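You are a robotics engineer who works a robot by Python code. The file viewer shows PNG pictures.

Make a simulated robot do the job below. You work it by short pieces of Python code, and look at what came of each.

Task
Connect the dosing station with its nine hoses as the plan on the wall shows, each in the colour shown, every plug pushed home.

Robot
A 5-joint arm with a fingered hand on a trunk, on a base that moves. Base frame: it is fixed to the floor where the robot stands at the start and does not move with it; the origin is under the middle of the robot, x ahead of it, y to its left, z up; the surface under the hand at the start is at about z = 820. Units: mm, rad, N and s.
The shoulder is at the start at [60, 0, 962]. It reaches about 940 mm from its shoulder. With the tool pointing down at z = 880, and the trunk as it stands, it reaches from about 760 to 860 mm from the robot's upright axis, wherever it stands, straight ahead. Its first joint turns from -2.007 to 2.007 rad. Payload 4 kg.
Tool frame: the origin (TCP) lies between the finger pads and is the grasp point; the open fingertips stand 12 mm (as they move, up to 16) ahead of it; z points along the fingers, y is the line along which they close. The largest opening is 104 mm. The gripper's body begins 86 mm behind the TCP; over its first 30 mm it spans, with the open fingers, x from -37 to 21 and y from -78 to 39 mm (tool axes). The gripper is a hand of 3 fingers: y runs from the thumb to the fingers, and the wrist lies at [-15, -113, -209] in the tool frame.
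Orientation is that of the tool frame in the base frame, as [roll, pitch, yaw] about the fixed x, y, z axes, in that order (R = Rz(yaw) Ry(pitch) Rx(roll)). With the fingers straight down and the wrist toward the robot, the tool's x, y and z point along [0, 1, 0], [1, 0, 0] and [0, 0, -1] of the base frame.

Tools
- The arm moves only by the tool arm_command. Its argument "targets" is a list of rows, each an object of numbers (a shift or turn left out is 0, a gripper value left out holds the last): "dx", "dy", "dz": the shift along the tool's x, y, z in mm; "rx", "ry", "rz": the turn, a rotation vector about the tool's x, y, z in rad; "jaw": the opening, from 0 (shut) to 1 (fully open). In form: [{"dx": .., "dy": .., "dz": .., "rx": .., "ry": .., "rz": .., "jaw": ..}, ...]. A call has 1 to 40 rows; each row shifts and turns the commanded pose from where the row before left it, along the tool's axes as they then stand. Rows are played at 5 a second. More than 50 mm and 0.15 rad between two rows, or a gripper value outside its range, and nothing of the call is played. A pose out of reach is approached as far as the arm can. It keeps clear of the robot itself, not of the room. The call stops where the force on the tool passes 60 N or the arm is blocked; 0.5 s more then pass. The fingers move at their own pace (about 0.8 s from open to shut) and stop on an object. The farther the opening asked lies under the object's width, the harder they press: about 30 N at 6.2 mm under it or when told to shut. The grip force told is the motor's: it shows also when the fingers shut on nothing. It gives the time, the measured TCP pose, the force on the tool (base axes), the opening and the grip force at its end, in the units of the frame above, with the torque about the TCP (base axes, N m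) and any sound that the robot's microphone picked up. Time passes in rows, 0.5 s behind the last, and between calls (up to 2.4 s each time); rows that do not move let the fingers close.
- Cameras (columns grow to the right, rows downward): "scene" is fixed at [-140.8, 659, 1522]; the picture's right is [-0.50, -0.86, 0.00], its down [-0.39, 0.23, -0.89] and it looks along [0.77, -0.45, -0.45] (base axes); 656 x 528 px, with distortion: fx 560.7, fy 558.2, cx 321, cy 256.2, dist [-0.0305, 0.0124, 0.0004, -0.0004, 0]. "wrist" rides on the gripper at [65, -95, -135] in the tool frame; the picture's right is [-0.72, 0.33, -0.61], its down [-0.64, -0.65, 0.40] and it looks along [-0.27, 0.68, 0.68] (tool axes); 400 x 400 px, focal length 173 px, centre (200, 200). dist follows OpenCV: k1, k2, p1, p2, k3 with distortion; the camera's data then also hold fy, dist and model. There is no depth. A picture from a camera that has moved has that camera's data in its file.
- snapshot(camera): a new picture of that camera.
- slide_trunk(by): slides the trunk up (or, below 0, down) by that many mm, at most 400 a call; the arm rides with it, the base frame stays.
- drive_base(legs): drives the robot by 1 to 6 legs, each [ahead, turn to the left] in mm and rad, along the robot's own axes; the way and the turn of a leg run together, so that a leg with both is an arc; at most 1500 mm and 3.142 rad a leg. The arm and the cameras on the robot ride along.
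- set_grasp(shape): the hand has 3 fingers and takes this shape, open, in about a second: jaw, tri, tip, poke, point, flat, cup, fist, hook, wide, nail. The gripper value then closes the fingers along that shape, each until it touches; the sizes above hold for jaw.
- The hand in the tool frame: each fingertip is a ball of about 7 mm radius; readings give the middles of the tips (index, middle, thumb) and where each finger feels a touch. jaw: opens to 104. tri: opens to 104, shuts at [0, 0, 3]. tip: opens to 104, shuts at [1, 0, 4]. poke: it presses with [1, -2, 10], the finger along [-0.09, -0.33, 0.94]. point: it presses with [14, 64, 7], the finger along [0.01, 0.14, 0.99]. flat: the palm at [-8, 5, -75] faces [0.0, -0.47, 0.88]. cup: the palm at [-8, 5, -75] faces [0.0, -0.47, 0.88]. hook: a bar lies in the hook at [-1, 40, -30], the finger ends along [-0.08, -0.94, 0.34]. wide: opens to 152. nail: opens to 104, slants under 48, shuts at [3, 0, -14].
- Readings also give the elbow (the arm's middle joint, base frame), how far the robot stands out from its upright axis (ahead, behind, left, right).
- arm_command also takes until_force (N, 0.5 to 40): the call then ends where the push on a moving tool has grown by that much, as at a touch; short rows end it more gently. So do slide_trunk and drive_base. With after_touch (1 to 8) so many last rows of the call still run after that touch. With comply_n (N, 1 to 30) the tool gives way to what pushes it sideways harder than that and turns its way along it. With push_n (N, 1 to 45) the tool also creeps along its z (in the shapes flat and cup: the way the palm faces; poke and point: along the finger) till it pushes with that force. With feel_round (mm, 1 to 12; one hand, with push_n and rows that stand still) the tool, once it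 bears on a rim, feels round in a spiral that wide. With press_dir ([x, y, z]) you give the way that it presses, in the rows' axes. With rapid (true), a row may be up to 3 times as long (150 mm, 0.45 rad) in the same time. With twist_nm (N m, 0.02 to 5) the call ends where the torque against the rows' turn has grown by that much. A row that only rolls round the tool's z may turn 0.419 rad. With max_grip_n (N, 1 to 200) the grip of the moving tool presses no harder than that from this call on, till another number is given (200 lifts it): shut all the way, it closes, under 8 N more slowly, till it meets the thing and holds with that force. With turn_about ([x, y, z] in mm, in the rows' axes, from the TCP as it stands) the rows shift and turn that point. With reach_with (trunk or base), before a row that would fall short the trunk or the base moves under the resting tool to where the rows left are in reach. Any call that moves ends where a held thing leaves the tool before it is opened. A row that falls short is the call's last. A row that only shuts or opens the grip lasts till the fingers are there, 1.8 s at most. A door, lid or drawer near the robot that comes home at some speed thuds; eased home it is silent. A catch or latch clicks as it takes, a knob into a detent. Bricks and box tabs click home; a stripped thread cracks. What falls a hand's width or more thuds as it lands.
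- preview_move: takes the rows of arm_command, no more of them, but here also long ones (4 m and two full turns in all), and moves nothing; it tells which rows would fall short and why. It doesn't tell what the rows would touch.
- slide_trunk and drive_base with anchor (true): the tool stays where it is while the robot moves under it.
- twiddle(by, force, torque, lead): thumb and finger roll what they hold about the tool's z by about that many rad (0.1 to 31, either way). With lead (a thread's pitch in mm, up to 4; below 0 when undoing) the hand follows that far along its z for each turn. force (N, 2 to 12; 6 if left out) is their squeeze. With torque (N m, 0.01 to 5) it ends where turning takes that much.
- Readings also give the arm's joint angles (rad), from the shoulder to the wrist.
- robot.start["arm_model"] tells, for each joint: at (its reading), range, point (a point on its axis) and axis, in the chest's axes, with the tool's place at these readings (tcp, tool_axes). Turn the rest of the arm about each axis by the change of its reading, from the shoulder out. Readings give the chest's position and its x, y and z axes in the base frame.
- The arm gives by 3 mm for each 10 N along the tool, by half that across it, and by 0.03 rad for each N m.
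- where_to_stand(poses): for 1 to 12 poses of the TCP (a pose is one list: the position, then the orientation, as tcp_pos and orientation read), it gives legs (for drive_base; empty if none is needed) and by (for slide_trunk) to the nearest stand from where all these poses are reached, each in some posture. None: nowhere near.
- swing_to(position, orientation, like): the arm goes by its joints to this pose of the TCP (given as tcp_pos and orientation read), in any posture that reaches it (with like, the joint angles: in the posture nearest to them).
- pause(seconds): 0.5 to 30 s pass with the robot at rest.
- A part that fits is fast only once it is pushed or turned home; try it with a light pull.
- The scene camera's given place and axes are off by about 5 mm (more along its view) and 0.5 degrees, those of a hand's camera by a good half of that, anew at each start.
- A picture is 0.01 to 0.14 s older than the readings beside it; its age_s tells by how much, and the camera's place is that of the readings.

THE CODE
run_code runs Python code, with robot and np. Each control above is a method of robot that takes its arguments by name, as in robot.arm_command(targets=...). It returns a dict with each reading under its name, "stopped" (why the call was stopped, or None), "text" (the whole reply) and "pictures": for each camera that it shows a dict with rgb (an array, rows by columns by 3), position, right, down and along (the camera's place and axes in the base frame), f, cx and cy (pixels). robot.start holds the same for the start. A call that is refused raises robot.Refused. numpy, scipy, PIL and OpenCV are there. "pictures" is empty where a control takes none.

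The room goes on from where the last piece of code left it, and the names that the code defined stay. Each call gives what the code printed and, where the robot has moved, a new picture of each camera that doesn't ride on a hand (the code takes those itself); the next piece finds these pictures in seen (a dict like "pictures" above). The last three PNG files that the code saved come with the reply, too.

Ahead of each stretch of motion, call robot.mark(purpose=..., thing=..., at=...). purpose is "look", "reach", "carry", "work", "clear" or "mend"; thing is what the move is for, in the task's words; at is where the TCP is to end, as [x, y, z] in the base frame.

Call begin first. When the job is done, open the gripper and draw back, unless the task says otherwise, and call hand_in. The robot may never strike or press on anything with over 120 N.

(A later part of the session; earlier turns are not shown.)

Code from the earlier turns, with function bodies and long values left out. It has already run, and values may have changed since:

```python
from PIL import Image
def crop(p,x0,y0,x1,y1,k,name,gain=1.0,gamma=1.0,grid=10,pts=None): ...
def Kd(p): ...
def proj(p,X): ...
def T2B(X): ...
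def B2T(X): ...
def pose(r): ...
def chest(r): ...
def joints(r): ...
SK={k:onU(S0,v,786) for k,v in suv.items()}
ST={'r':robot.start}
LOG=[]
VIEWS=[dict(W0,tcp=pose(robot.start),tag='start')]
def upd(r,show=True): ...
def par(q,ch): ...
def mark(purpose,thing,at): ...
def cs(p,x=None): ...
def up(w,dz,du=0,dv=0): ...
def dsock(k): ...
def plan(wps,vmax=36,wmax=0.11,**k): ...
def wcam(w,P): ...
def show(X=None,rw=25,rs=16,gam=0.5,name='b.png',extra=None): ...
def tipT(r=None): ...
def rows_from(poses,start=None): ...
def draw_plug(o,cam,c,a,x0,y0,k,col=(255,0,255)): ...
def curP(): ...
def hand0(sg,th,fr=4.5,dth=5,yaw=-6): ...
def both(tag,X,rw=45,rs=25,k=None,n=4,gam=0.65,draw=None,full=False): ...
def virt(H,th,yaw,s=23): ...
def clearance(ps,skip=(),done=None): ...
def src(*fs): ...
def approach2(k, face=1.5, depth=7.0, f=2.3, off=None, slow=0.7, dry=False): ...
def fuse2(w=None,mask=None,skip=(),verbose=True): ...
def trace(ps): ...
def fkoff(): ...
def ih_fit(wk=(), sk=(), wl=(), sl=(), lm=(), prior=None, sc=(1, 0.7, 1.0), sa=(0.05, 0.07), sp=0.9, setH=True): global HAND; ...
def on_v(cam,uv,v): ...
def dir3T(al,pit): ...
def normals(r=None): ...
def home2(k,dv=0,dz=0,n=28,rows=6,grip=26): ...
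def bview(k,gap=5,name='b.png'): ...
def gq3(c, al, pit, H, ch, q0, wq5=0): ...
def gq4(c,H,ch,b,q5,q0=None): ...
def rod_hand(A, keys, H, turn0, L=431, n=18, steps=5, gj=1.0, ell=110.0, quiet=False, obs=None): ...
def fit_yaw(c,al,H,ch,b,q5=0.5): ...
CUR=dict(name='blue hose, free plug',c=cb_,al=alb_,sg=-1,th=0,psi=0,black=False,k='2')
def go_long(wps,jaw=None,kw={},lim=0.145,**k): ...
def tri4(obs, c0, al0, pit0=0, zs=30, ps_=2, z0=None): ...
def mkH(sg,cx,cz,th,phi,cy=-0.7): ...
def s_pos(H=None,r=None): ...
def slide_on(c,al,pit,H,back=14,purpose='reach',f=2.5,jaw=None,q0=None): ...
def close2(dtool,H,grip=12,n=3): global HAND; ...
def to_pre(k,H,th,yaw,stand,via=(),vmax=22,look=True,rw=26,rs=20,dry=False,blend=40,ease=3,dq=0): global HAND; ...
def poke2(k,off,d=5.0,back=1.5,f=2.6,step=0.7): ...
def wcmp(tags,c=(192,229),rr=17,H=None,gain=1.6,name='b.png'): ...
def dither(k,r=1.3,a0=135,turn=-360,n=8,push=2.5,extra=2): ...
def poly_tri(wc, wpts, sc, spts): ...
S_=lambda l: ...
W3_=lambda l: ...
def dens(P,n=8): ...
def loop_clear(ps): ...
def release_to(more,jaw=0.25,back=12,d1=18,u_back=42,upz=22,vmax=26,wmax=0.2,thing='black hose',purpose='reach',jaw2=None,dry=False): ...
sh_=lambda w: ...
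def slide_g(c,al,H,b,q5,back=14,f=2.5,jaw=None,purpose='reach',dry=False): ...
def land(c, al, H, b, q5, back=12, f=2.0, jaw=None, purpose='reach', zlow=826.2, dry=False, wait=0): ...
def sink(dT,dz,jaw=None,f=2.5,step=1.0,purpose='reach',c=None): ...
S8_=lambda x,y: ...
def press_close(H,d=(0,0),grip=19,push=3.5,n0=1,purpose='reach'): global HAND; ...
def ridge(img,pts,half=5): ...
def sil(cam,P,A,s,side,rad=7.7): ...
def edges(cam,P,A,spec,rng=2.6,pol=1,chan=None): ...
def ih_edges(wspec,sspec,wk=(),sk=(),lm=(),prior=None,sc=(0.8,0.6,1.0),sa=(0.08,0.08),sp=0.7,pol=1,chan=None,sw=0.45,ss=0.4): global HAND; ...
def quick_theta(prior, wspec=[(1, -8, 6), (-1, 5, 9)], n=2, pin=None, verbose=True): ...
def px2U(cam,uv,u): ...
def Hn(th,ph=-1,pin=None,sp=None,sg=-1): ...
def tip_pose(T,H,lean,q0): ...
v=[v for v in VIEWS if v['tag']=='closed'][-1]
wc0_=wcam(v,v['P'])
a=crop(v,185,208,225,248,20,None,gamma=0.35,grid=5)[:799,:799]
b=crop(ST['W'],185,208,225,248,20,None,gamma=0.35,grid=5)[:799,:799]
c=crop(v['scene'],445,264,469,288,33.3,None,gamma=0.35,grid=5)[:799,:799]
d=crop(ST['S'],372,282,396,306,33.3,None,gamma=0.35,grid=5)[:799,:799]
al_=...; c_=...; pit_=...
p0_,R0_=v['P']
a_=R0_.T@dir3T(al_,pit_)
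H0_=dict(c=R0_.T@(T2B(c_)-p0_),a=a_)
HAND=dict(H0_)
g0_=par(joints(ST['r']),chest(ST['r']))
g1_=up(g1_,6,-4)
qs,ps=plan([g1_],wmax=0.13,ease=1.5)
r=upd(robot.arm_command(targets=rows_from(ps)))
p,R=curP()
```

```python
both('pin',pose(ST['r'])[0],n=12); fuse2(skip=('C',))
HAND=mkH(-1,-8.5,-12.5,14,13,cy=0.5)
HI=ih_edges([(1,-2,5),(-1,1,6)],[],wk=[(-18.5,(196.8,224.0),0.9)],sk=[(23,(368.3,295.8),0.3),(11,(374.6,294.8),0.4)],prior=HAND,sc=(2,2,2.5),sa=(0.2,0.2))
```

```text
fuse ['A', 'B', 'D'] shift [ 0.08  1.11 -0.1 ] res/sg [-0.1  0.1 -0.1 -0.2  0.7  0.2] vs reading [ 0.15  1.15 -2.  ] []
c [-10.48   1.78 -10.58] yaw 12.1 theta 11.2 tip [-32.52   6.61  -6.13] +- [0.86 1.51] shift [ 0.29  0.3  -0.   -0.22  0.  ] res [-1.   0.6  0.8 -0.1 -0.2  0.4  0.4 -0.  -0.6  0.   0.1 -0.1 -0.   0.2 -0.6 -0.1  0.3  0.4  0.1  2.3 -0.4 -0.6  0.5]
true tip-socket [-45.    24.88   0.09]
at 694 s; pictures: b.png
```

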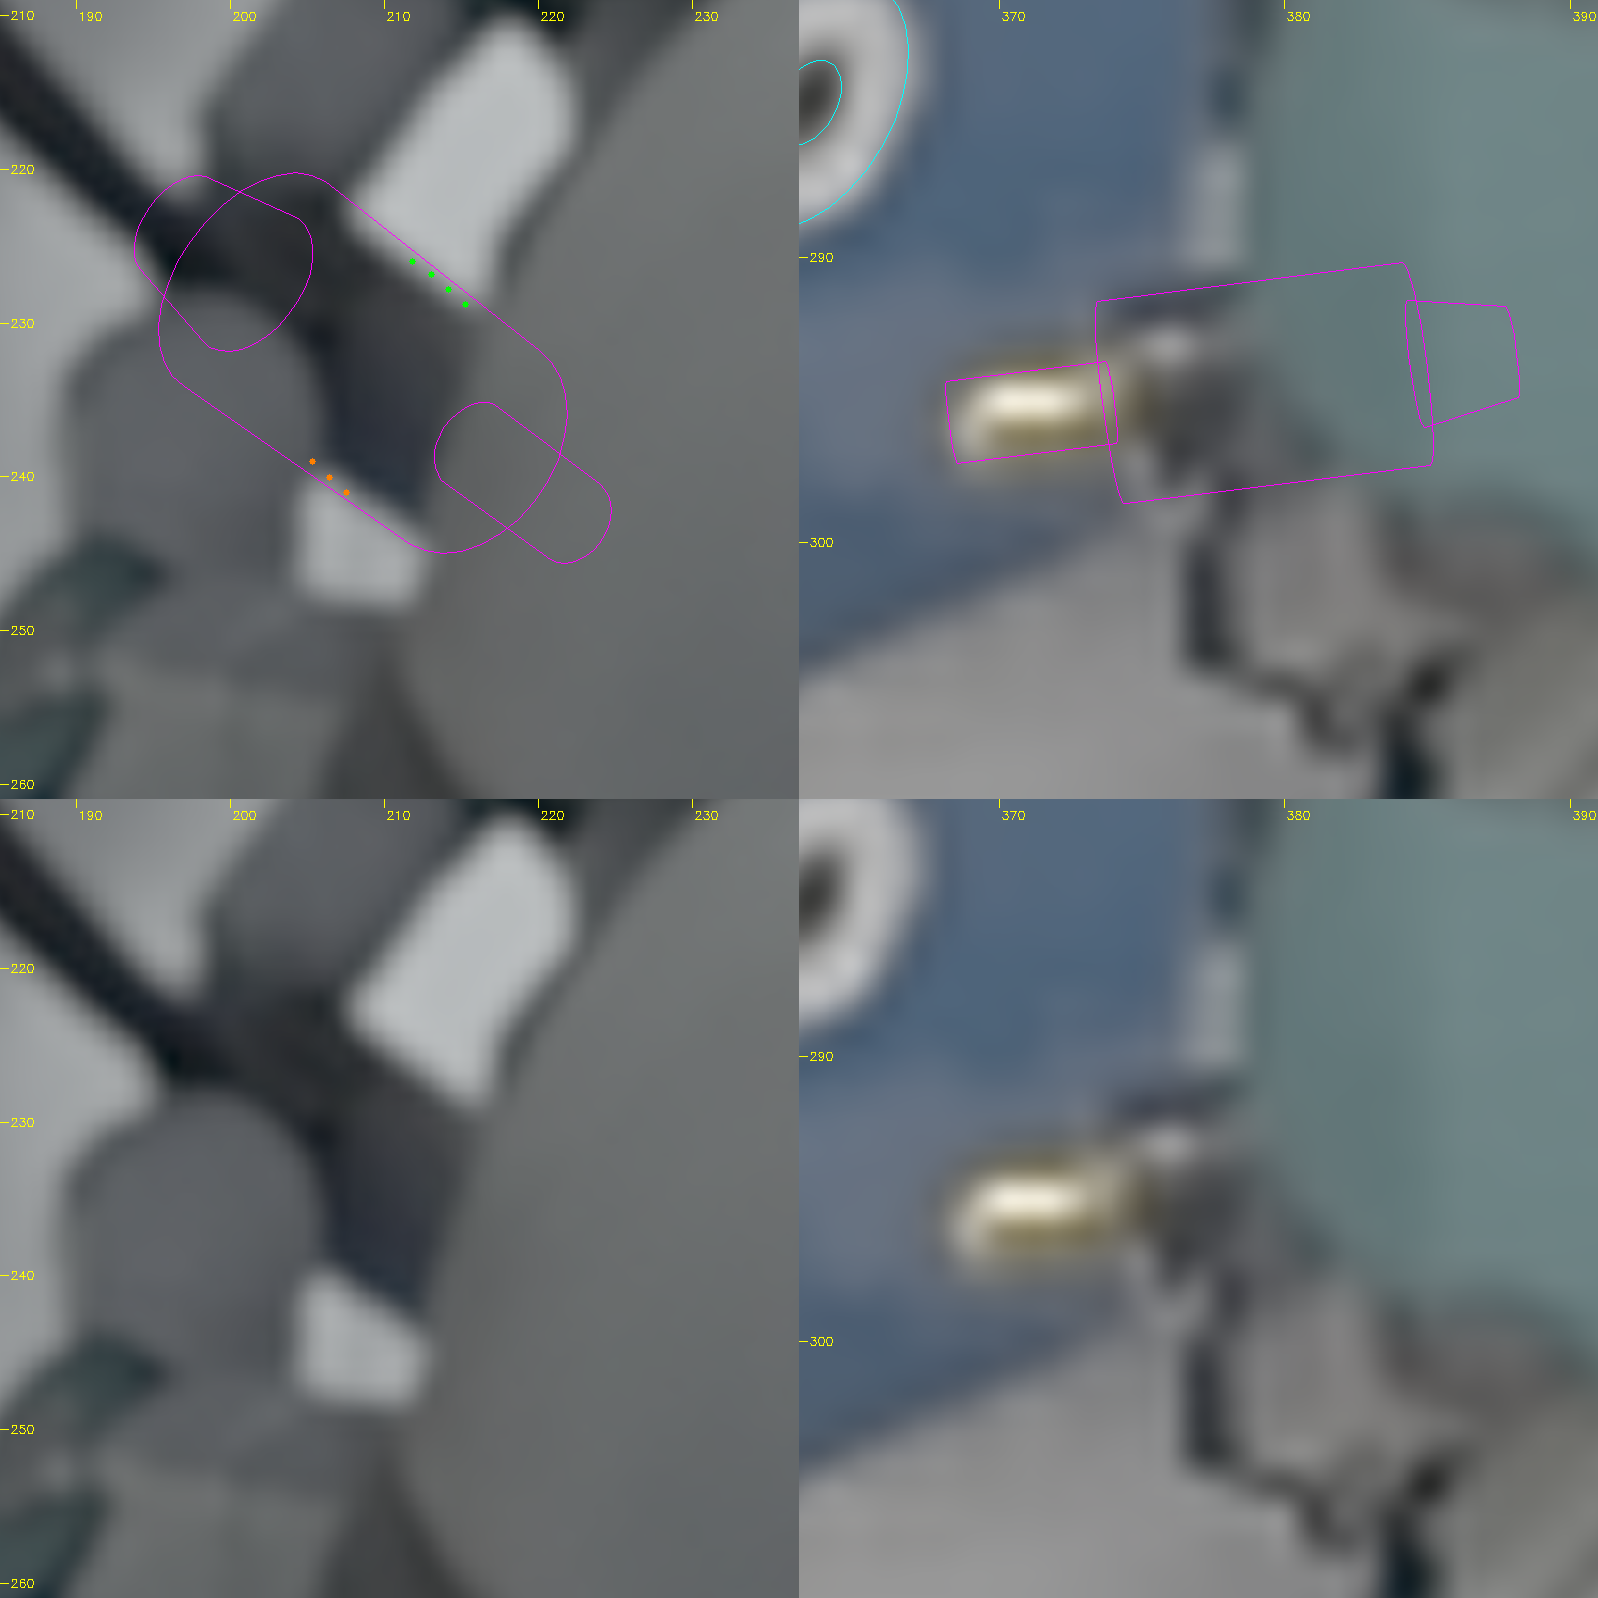

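```python
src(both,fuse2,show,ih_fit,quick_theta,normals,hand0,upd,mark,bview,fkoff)
print(HI,CUR)
to_pre('D',HI,12,12,14,dry=True)
```

```text
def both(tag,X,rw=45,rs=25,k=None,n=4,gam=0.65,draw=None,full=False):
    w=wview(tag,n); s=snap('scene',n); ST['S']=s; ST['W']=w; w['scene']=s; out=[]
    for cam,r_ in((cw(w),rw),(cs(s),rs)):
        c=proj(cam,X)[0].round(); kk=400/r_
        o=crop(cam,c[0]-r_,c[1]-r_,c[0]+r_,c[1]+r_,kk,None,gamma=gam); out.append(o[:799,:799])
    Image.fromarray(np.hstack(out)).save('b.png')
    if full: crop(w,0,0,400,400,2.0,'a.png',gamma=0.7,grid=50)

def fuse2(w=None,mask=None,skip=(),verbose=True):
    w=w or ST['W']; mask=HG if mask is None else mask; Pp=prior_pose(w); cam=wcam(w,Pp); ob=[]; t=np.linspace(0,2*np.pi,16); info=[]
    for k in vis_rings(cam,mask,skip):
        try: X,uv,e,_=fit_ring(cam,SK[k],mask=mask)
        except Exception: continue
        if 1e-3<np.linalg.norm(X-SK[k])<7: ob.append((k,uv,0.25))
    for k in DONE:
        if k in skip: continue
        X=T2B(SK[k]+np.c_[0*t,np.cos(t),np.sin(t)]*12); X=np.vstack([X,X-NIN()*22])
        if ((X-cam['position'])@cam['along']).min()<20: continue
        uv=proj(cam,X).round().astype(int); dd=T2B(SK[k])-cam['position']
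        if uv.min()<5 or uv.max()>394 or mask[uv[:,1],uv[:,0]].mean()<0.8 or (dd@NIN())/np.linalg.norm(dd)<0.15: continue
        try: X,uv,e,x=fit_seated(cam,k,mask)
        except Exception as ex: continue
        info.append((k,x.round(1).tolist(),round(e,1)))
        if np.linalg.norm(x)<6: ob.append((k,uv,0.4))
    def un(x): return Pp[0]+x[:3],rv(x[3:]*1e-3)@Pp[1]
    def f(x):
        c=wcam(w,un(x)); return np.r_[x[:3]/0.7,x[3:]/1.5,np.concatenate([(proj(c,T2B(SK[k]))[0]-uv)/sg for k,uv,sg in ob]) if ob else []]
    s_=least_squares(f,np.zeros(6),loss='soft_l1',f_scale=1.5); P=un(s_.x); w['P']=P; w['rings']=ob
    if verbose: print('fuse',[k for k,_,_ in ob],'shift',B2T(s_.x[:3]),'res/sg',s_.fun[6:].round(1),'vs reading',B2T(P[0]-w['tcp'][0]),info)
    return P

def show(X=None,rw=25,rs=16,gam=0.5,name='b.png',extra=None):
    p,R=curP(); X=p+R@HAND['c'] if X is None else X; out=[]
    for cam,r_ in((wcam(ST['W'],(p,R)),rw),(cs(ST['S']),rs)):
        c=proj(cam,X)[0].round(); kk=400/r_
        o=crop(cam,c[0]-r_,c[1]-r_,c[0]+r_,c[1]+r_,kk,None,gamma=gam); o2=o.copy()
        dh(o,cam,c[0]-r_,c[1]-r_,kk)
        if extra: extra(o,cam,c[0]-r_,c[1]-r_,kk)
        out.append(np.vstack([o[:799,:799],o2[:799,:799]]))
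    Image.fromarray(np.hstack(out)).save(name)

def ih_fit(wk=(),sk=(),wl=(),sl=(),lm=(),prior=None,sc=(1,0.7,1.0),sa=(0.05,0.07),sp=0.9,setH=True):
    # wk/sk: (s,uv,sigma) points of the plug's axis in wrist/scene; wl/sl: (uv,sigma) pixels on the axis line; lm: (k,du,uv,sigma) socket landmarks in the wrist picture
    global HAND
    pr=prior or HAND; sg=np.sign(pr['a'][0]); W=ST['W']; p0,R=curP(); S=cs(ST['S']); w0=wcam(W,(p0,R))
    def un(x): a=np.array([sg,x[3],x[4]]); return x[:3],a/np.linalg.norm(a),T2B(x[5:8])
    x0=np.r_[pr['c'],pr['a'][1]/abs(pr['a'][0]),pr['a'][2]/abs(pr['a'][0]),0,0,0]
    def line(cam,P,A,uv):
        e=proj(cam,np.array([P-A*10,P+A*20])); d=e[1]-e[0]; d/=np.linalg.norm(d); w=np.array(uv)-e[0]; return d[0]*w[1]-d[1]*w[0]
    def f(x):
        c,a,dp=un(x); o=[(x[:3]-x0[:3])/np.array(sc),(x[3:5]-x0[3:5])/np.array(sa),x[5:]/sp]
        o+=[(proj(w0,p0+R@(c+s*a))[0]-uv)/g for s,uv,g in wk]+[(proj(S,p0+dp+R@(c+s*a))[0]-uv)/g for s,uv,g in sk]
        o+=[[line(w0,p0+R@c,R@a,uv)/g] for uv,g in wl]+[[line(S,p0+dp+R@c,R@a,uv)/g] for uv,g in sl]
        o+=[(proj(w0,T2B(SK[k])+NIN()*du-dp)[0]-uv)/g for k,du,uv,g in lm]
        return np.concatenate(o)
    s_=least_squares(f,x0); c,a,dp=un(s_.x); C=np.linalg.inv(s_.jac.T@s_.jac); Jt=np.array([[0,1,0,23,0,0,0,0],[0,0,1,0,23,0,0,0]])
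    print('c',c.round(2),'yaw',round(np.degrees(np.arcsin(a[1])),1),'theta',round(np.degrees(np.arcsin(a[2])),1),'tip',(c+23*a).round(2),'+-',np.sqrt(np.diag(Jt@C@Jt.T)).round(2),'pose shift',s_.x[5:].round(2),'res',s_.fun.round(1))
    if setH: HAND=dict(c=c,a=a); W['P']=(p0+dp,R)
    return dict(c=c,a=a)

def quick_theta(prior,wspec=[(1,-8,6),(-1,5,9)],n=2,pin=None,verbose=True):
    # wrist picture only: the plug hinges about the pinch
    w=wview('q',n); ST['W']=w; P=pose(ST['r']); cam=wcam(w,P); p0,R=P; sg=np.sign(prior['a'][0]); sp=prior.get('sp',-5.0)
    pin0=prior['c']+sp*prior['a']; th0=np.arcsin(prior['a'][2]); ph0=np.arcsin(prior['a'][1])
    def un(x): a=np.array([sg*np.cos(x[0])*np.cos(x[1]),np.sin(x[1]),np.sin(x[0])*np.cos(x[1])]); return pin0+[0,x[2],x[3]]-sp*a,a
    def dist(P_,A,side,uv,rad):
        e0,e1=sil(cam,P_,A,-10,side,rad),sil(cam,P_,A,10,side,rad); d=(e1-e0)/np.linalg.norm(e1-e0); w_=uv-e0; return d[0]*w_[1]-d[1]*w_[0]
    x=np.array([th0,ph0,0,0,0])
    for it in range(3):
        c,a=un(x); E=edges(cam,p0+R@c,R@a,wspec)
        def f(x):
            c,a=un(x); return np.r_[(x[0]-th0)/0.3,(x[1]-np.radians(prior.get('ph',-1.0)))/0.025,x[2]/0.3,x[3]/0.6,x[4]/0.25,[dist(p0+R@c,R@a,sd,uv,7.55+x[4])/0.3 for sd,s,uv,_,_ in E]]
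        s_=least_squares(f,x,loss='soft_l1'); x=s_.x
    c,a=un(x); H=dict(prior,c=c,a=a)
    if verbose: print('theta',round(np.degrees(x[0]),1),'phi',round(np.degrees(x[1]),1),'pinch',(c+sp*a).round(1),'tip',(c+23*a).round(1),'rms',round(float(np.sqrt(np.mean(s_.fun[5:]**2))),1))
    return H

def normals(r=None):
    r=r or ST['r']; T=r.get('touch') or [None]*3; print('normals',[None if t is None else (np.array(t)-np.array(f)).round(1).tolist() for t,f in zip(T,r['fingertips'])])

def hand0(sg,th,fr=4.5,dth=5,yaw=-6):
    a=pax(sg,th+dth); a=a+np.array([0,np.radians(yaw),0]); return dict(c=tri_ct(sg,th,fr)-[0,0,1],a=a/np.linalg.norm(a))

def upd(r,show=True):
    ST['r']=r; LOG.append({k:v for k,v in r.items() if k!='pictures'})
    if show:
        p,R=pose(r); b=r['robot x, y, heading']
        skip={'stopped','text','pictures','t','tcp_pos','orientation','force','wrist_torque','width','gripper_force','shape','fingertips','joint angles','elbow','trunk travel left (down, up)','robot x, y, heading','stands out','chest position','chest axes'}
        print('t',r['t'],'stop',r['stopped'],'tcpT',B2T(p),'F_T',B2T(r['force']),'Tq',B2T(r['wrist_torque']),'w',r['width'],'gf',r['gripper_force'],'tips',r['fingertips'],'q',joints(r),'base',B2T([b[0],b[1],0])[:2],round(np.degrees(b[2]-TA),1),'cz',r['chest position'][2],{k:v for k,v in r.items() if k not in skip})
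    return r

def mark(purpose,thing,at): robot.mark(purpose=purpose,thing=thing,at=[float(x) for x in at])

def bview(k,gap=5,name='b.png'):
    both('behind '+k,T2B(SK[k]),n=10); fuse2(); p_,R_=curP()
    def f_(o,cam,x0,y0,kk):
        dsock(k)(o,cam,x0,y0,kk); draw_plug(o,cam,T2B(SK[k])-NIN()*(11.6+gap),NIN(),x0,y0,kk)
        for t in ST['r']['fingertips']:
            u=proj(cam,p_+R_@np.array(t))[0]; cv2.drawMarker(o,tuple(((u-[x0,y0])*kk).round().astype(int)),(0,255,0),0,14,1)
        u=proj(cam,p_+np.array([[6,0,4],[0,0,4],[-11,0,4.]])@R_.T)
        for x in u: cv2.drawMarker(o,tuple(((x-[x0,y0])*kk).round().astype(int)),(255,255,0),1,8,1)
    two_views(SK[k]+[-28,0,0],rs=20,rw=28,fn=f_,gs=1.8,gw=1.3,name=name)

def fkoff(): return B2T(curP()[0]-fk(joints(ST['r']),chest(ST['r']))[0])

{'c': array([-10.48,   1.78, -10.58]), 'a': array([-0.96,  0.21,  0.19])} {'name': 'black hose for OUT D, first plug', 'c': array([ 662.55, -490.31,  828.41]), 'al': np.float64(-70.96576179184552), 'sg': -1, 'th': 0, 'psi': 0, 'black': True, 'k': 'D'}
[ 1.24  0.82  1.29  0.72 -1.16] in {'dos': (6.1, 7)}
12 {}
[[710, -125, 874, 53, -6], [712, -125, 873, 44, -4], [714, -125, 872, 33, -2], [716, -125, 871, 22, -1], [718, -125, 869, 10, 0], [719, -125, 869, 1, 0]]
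at 694 s; pictures: none, as the robot has not moved
```

```python
r=to_pre('D',HI,12,10,14,vmax=22)
print(r['width'],r['gripper_force'])
```

```text
[ 1.24  0.83  1.27  0.75 -1.19] in {'dos': (7.1, 7)}
12 {}
t 696.5 stop None tcpT [ 718.83 -127.67  869.5 ] F_T [-0.52 -0.73  0.1 ] Tq [ 0.02 -0.01  0.  ] w 10.5 gf 4.4 tips [[3.3, 12.3, -14.1], [-8.9, -2.1, -55.5], [2.6, -14.0, -15.3]] q [ 1.25  0.83  1.27  0.75 -1.2 ] base [ 105.03 -373.26] 90.8 cz 1049.0 {'touch': [[1.7, 7.2, -14.4], None, [2.3, -7.9, -14.6]], "joints allow a turn about the tool's z of": [0.0, 0.0]}
  err [-0.31 -1.42  0.47]
normals [[-1.6, -5.1, -0.3], None, [-0.3, 6.1, 0.7]]
fuse ['WATER', 'GLASS', '3', '4'] shift [-0.13  0.24  0.2 ] res/sg [ 0.1 -0.1  0.5  0.3  0.1 -0.  -0.6 -0.2] vs reading [ 0.32  0.71 -0.38] [('GLASS', [0.3, -0.7], 16.2), ('3', [-0.4, -0.3], 8.1), ('4', [-0.6, 0.3], 8.8)]
true tip-socket [-16.55  -2.21  -0.85]
10.5 4.4
at 696 s; pictures: scene, b.png
```

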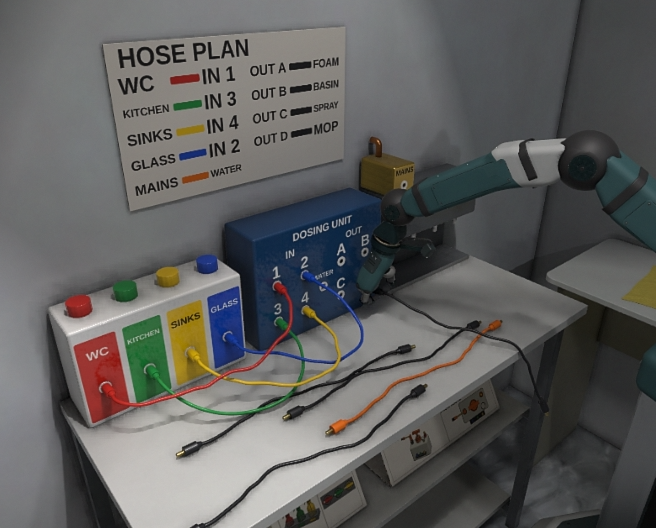

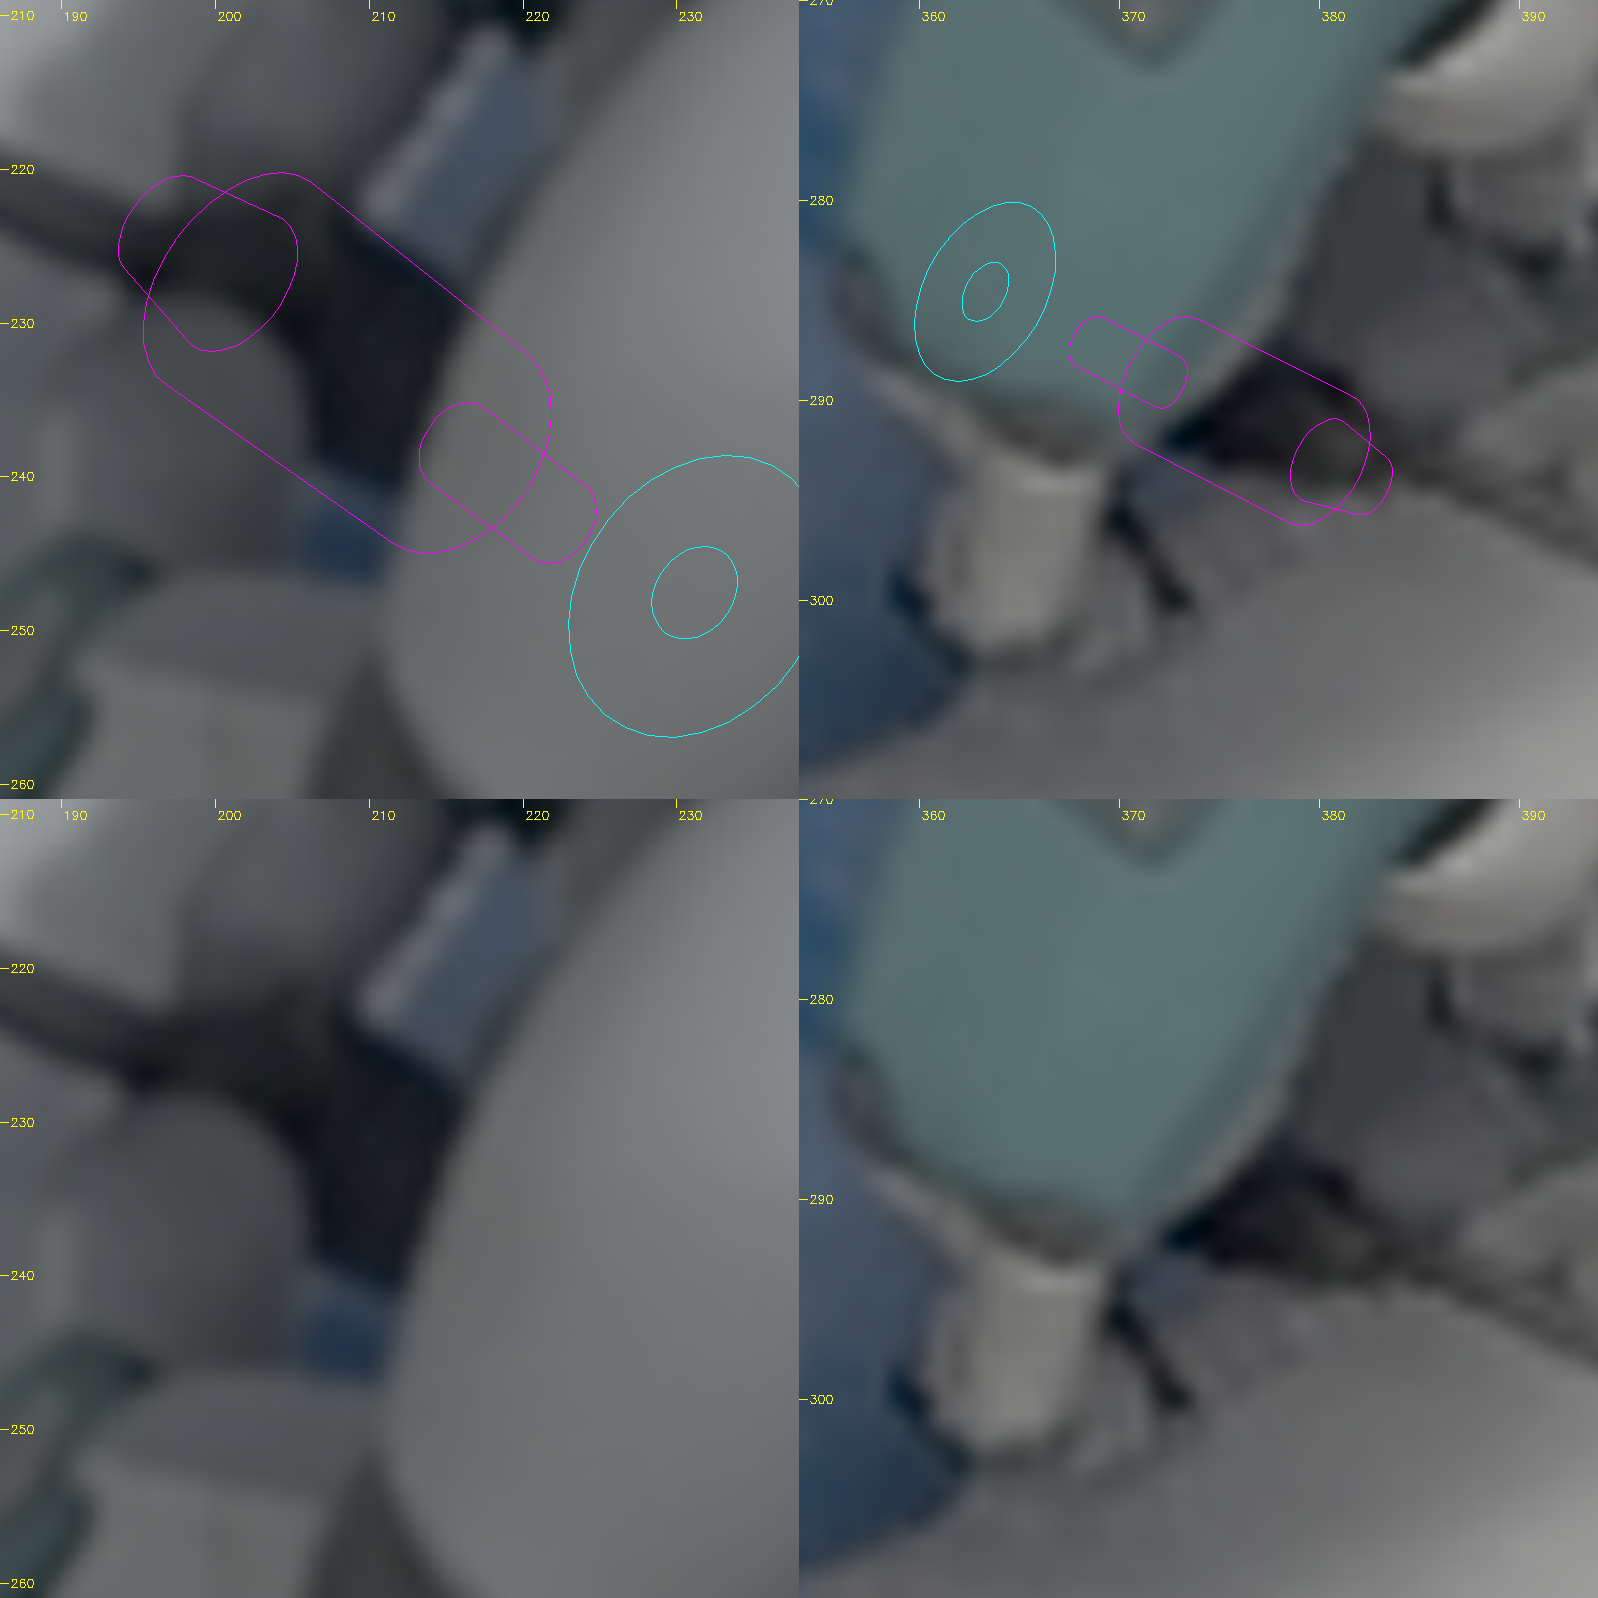

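```python
o_=[crop(v,185,210,230,255,14,None,gamma=0.45) for v in (VIEWS[-4],VIEWS[-2],VIEWS[-1])]
Image.fromarray(np.hstack(o_)).save('a.png')
for v in (VIEWS[-4],VIEWS[-3],VIEWS[-2],VIEWS[-1]):
    P_=v['tcp']; cam_=wcam(v,P_); E_=edges(cam_,P_[0]+P_[1]@HI['c'],P_[1]@HI['a'],[(1,-4,6),(-1,1,8)],rng=3.2)
    print(v['tag'],v['read']['t'],[(e[0],e[1],round(e[3],2),round(e[4],1)) for e in E_])
```

```text
pre D 691.6 [(1, np.float64(-4.0), np.float64(0.38), np.float64(29.3)), (1, np.float64(-2.0), np.float64(0.65), np.float64(30.1)), (1, np.float64(0.0), np.float64(0.84), np.float64(30.8)), (1, np.float64(2.0), np.float64(0.92), np.float64(28.3)), (1, np.float64(4.0), np.float64(0.84), np.float64(16.0)), (1, np.float64(6.0), np.float64(0.23), np.float64(6.5)), (-1, np.float64(1.0), np.float64(-2.05), np.float64(5.4)), (-1, np.float64(3.0), np.float64(-1.3), np.float64(9.5)), (-1, np.float64(5.0), np.float64(-1.45), np.float64(10.9)), (-1, np.float64(7.0), np.float64(-1.8), np.float64(12.0))]
pin 693.7 [(1, np.float64(-4.0), np.float64(-0.31), np.float64(51.0)), (1, np.float64(-2.0), np.float64(-0.27), np.float64(49.2)), (1, np.float64(0.0), np.float64(-0.18), np.float64(48.2)), (1, np.float64(2.0), np.float64(-0.2), np.float64(45.8)), (1, np.float64(4.0), np.float64(-0.3), np.float64(32.1)), (1, np.float64(6.0), np.float64(-0.61), np.float64(11.0)), (-1, np.float64(1.0), np.float64(-0.59), np.float64(9.6)), (-1, np.float64(3.0), np.float64(-0.24), np.float64(31.9)), (-1, np.float64(5.0), np.float64(-0.09), np.float64(42.0)), (-1, np.float64(7.0), np.float64(-0.1), np.float64(39.2))]
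pin 693.7 [(1, np.float64(-4.0), np.float64(-0.32), np.float64(51.7)), (1, np.float64(-2.0), np.float64(-0.27), np.float64(49.8)), (1, np.float64(0.0), np.float64(-0.19), np.float64(48.6)), (1, np.float64(2.0), np.float64(-0.2), np.float64(46.9)), (1, np.float64(4.0), np.float64(-0.29), np.float64(32.4)), (1, np.float64(6.0), np.float64(-0.56), np.float64(11.6)), (-1, np.float64(1.0), np.float64(-0.53), np.float64(9.3)), (-1, np.float64(3.0), np.float64(-0.28), np.float64(32.1)), (-1, np.float64(5.0), np.float64(-0.09), np.float64(42.7)), (-1, np.float64(7.0), np.float64(-0.11), np.float64(40.0))]
pre D 696.5 [(1, np.float64(-4.0), np.float64(0.75), np.float64(16.0)), (1, np.float64(-2.0), np.float64(0.92), np.float64(13.1)), (1, np.float64(0.0), np.float64(1.13), np.float64(12.3)), (1, np.float64(2.0), np.float64(1.14), np.float64(11.0)), (1, np.float64(4.0), np.float64(0.77), np.float64(8.5)), (1, np.float64(6.0), np.float64(0.58), np.float64(8.8)), (-1, np.float64(1.0), np.float64(-1.42), np.float64(6.3)), (-1, np.float64(3.0), np.float64(-0.97), np.float64(11.8)), (-1, np.float64(5.0), np.float64(-1.09), np.float64(10.5)), (-1, np.float64(7.0), np.float64(-1.5), np.float64(8.5))]
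at 696 s; pictures: a.png
```

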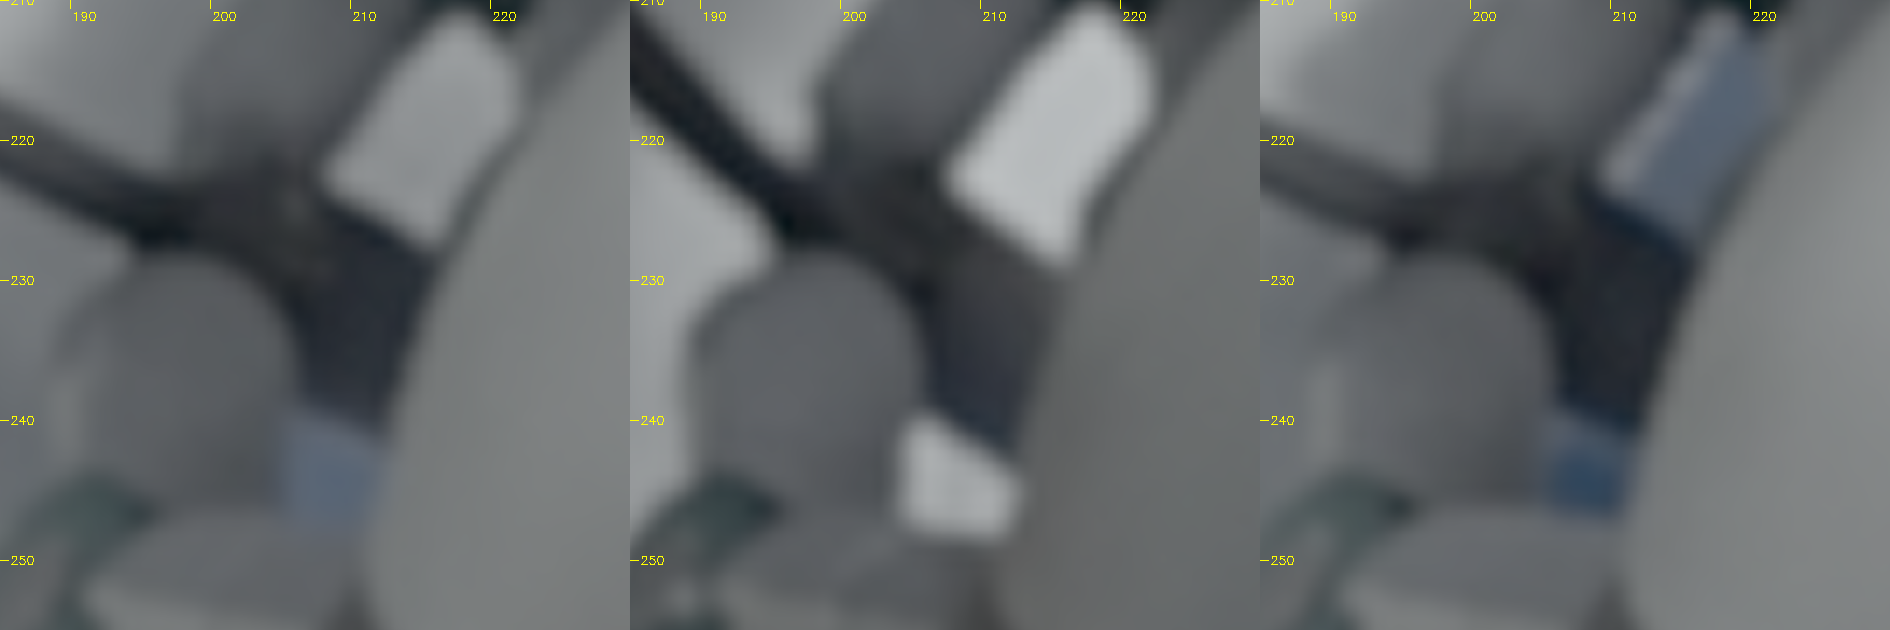

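```python
for r_ in LOG[-8:]:
    print(r_['t'],r_['width'],r_['gripper_force'],r_['fingertips'],r_.get('touch')); normals(r_)
S_=ST['S']; crop(S_,355,272,405,312,30,'a.png',gamma=0.5)
```

```text
675.6 7.3 9.9 [[3.4, 9.4, -13.2], [-9.2, -2.5, -58.3], [1.6, -13.2, -14.9]] [[3.4, 5.7, -13.7], None, [2.3, -10.9, -14.4]]
normals [[0.0, -3.7, -0.5], None, [0.7, 2.3, 0.5]]
679.9 7.3 10.3 [[2.9, 10.0, -13.2], [-9.2, -2.5, -58.3], [2.9, -14.6, -15.2]] [[2.4, 6.0, -14.8], None, [3.0, -11.0, -13.9]]
normals [[-0.5, -4.0, -1.6], None, [0.1, 3.6, 1.3]]
681.0 14.2 0.1 [[3.3, 13.1, -13.3], [-9.2, -2.5, -58.3], [2.1, -17.4, -14.8]] [[1.9, 9.2, -11.3], None, [5.9, -11.0, -14.4]]
normals [[-1.4, -3.9, 2.0], None, [3.8, 6.4, 0.4]]
686.1 19.9 1.7 [[2.8, 15.2, -15.2], [-8.8, -4.4, -54.2], [2.2, -17.9, -16.2]] [[5.1, 12.2, -7.9], None, [5.1, -11.0, -16.3]]
normals [[2.3, -3.0, 7.3], None, [2.9, 6.9, -0.1]]
687.5 12.3 9.9 [[3.1, 12.6, -13.7], [-8.7, -3.1, -58.3], [3.3, -13.0, -15.5]] [[2.5, 7.8, -9.1], None, [2.6, -7.5, -16.2]]
normals [[-0.6, -4.8, 4.6], None, [-0.7, 5.5, -0.7]]
691.6 11.0 4.8 [[3.3, 12.3, -14.1], [-8.8, -3.4, -56.7], [1.9, -12.8, -15.6]] [[1.1, 7.5, -14.4], None, [2.3, -7.5, -15.3]]
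normals [[-2.2, -4.8, -0.3], None, [0.4, 5.3, 0.3]]
693.7 10.9 4.3 [[3.3, 12.3, -14.1], [-8.9, -2.1, -55.5], [2.6, -14.0, -15.3]] [[0.8, 7.4, -12.8], None, [1.5, -7.9, -15.1]]
normals [[-2.5, -4.9, 1.3], None, [-1.1, 6.1, 0.2]]
696.5 10.5 4.4 [[3.3, 12.3, -14.1], [-8.9, -2.1, -55.5], [2.6, -14.0, -15.3]] [[1.7, 7.2, -14.4], None, [2.3, -7.9, -14.6]]
normals [[-1.6, -5.1, -0.3], None, [-0.3, 6.1, 0.7]]
at 696 s; pictures: a.png
```

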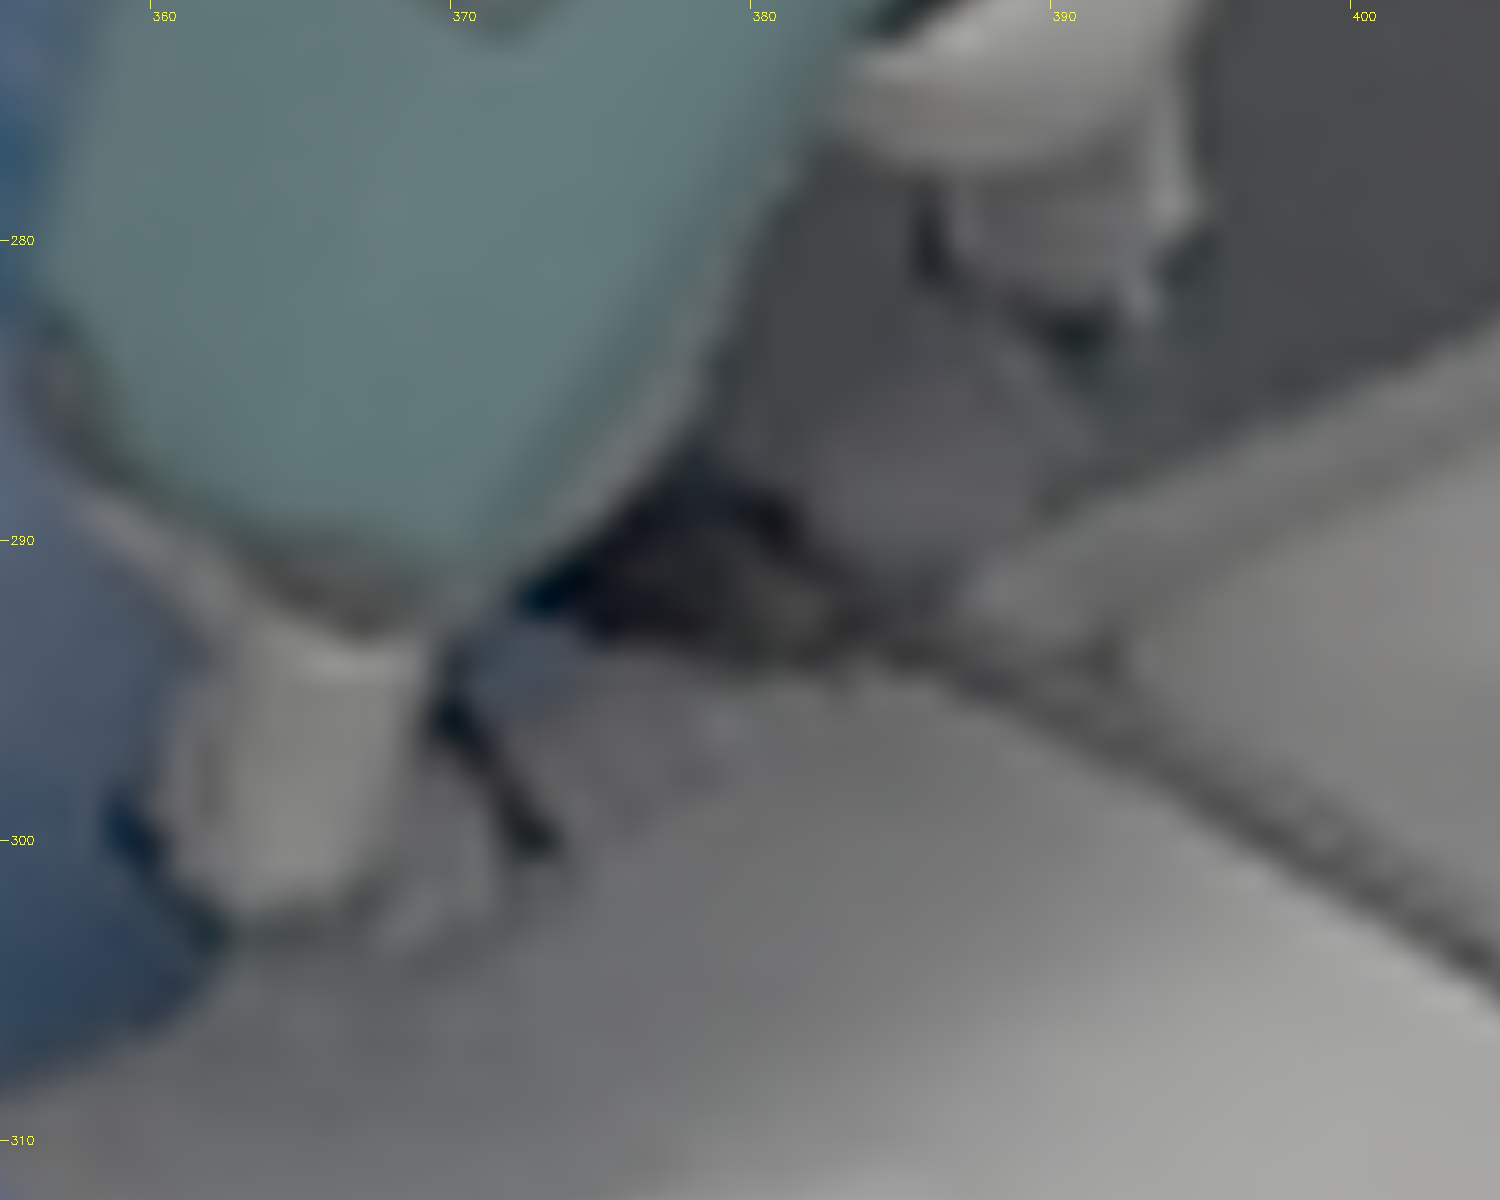

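```python
p0_,R0_=curP(); S_=cs(ST['S']); W_=wcam(ST['W'],(p0_,R0_))
print('view dirs in tool',R0_.T@((p0_-S_['position'])/np.linalg.norm(p0_-S_['position'])),R0_.T@((p0_+R0_@HI['c']-W_['position'])/np.linalg.norm(p0_+R0_@HI['c']-W_['position'])))
for sd in (1,-1):
    E_=edges(S_,p0_+R0_@HI['c'],R0_@HI['a'],[(sd,-12,2)],rng=2.0)
    print([(e[0],float(e[1]),e[2].round(1).tolist(),round(float(e[3]),2),round(float(e[4]),1)) for e in E_])
# same edges in the over-rotated look for reference
v=VIEWS[-2]; P_=v.get('P',v['tcp']); S2_=cs(v['scene'])
for sd in (1,-1):
    E_=edges(S2_,P_[0]+P_[1]@HI['c'],P_[1]@HI['a'],[(sd,-12,10)],rng=2.0)
    print([(e[0],float(e[1]),round(float(e[3]),2),round(float(e[4]),1)) for e in E_])
c_=proj(S2_,P_[0]+P_[1]@HI['c'])[0].round(); o_=crop(S2_,c_[0]-22,c_[1]-16,c_[0]+22,c_[1]+16,20,None,gamma=0.5); o2_=o_.copy(); draw_plug(o2_,S2_,P_[0]+P_[1]@HI['c'],P_[1]@HI['a'],c_[0]-22,c_[1]-16,20)
Image.fromarray(np.hstack([o_,o2_])).save('a.png')
```

```text
view dirs in tool [-0.47 -0.17  0.87] [-0.42  0.56  0.71]
[(1, -12.0, [379.2, 294.8], -1.37, 17.7), (1, -10.0, [378.5, 294.5], -1.35, 16.9), (1, -8.0, [377.9, 294.1], -1.4, 16.7), (1, -6.0, [377.2, 293.8], -1.37, 17.7), (1, -4.0, [376.5, 293.6], -1.19, 18.1), (1, -2.0, [375.7, 293.6], -0.89, 18.3), (1, 0.0, [375.0, 293.5], -0.66, 19.1), (1, 2.0, [374.3, 293.2], -0.58, 18.3)]
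[(-1, -12.0, [382.0, 289.3], 0.76, 12.6), (-1, -10.0, [381.4, 288.8], 0.94, 14.6), (-1, -8.0, [380.8, 288.4], 0.97, 15.0), (-1, -6.0, [380.1, 288.1], 0.98, 13.0), (-1, -4.0, [379.5, 287.7], 1.04, 10.4), (-1, -2.0, [378.9, 287.3], 1.18, 8.4), (-1, 0.0, [378.3, 286.9], 1.26, 7.2), (-1, 2.0, [376.7, 288.5], -0.89, 8.0)]
[(1, -12.0, -0.8, 1.1), (1, -10.0, -2.44, 0.7), (1, -8.0, -2.2, 1.1), (1, -6.0, 0.28, 6.2), (1, -4.0, 0.42, 13.6), (1, -2.0, 0.7, 12.5), (1, 0.0, 1.18, 11.7), (1, 2.0, 1.43, 14.6), (1, 4.0, 1.69, 7.7), (1, 6.0, -0.46, 16.6), (1, 8.0, -0.04, 25.7), (1, 10.0, -1.92, 18.6)]
[(-1, -12.0, 0.61, 1.2), (-1, -10.0, 0.79, 1.6), (-1, -8.0, 0.93, 1.3), (-1, -6.0, 1.19, 1.0), (-1, -4.0, -2.27, 0.6), (-1, -2.0, -2.43, 3.4), (-1, 0.0, 0.68, 18.6), (-1, 2.0, 0.65, 40.0), (-1, 4.0, 0.57, 37.8), (-1, 6.0, -2.42, 30.9), (-1, 8.0, -2.42, 29.9), (-1, 10.0, 0.36, 13.9)]
at 696 s; pictures: a.png
```

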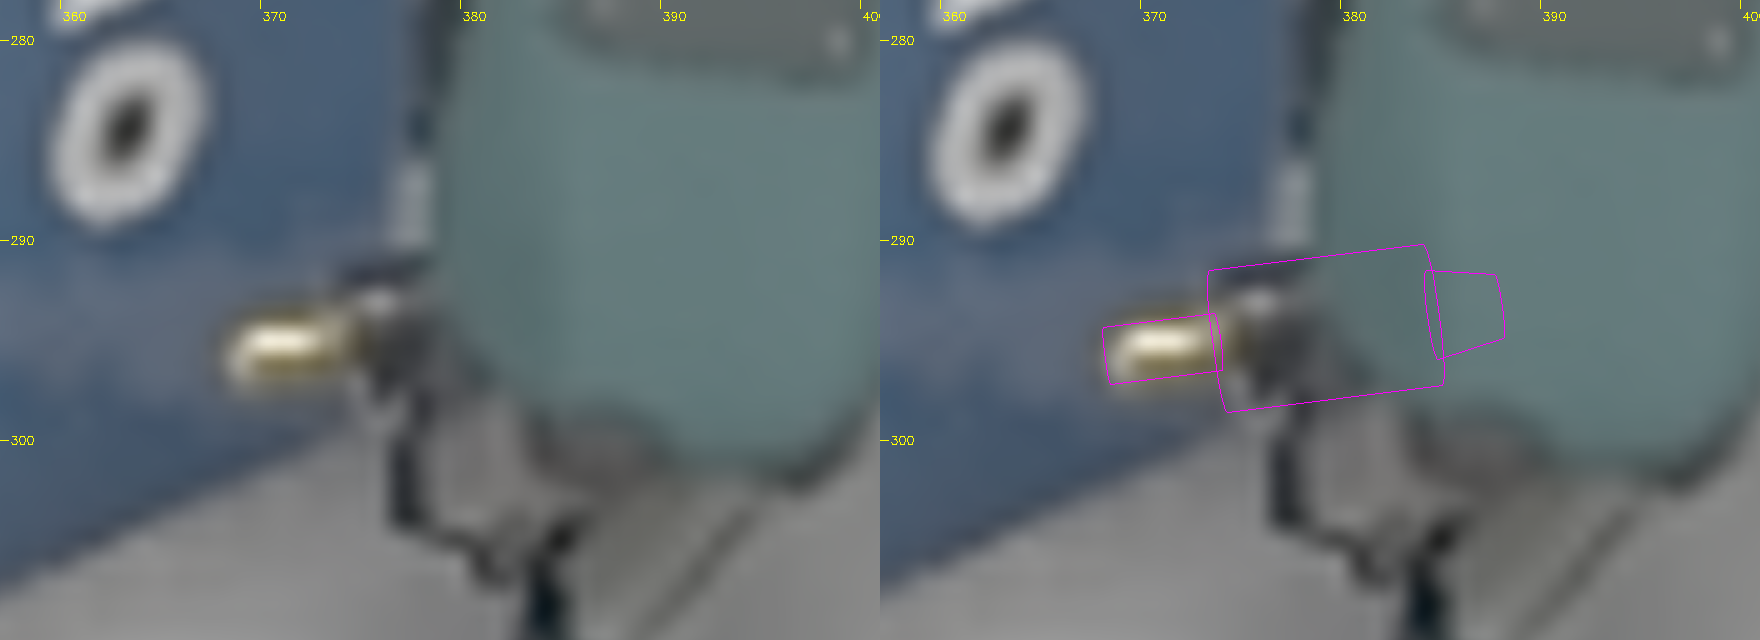

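```python
hp_=HI['c']-12.8*HI['a']; a_=mkH(-1,0,0,9.8,16.8)['a']; H2=dict(c=hp_+12.8*a_,a=a_)
p_,R_=curP(); print('tool axes T',B2T(R_.T).round(2)); print('tip',H2['c']+23*H2['a'],'tip-socket',B2T(p_+R_@(H2['c']+23*H2['a']))-SK['D'])
HAND=virt(H2,11,13.5)
t_=approach2('D',face=3,depth=8.5,f=2.2); normals()
both('in D',T2B(SK['D']),n=4); fuse2(); show(rw=26,rs=18,gam=0.5,extra=dsock('D')); print(tipT()[0]-SK['D'])
```

```text
tool axes T [[-0.96  0.05 -0.27]
 [ 0.18  0.85 -0.49]
 [ 0.2  -0.52 -0.83]]
tip [-31.98   9.44  -7.23] tip-socket [-16.79   0.8   -1.47]
side corr [-0.8   1.47] turn [ 2.99 -0.71]
15 rows, slow from 6 {'dos': (4.6, 7)}
t 698.8 stop stopped in row 9: the force on the tool changed by as much as was asked; the commanded pose now lies on the row's line, as far along as the tool got tcpT [ 734.86 -127.42  870.6 ] F_T [-1.79 -0.43 -0.2 ] Tq [-0.01 -0.03  0.04] w 10.2 gf 6.7 tips [[2.9, 10.9, -13.4], [-8.7, -3.2, -57.3], [2.6, -14.0, -15.3]] q [ 1.25  0.87  1.2   0.76 -1.14] base [ 105.03 -373.26] 90.8 cz 1049.0 {'touch': [[1.7, 6.9, -12.5], None, [1.6, -7.8, -15.0]], "joints allow a turn about the tool's z of": [0.0, 0.0], 'stopped in row 9': "the force on the tool changed by as much as was asked; the commanded pose now lies on the row's line, as far along as the tool got"}
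tip-socket [ 2.32 -1.72  0.62]
normals [[-1.2, -4.0, 0.9], None, [-1.0, 6.2, 0.3]]
fuse ['WATER', '3', '4'] shift [0.03 0.48 0.41] res/sg [ 0.7 -0.5 -0.1  0.6 -0.8  0.2] vs reading [-0.18  0.89 -0.54] [('3', [0.2, -0.5], 7.7), ('4', [-0.4, 0.1], 8.8)]
[ 2.15 -0.85  0.05]
at 699 s; pictures: scene, b.png
```

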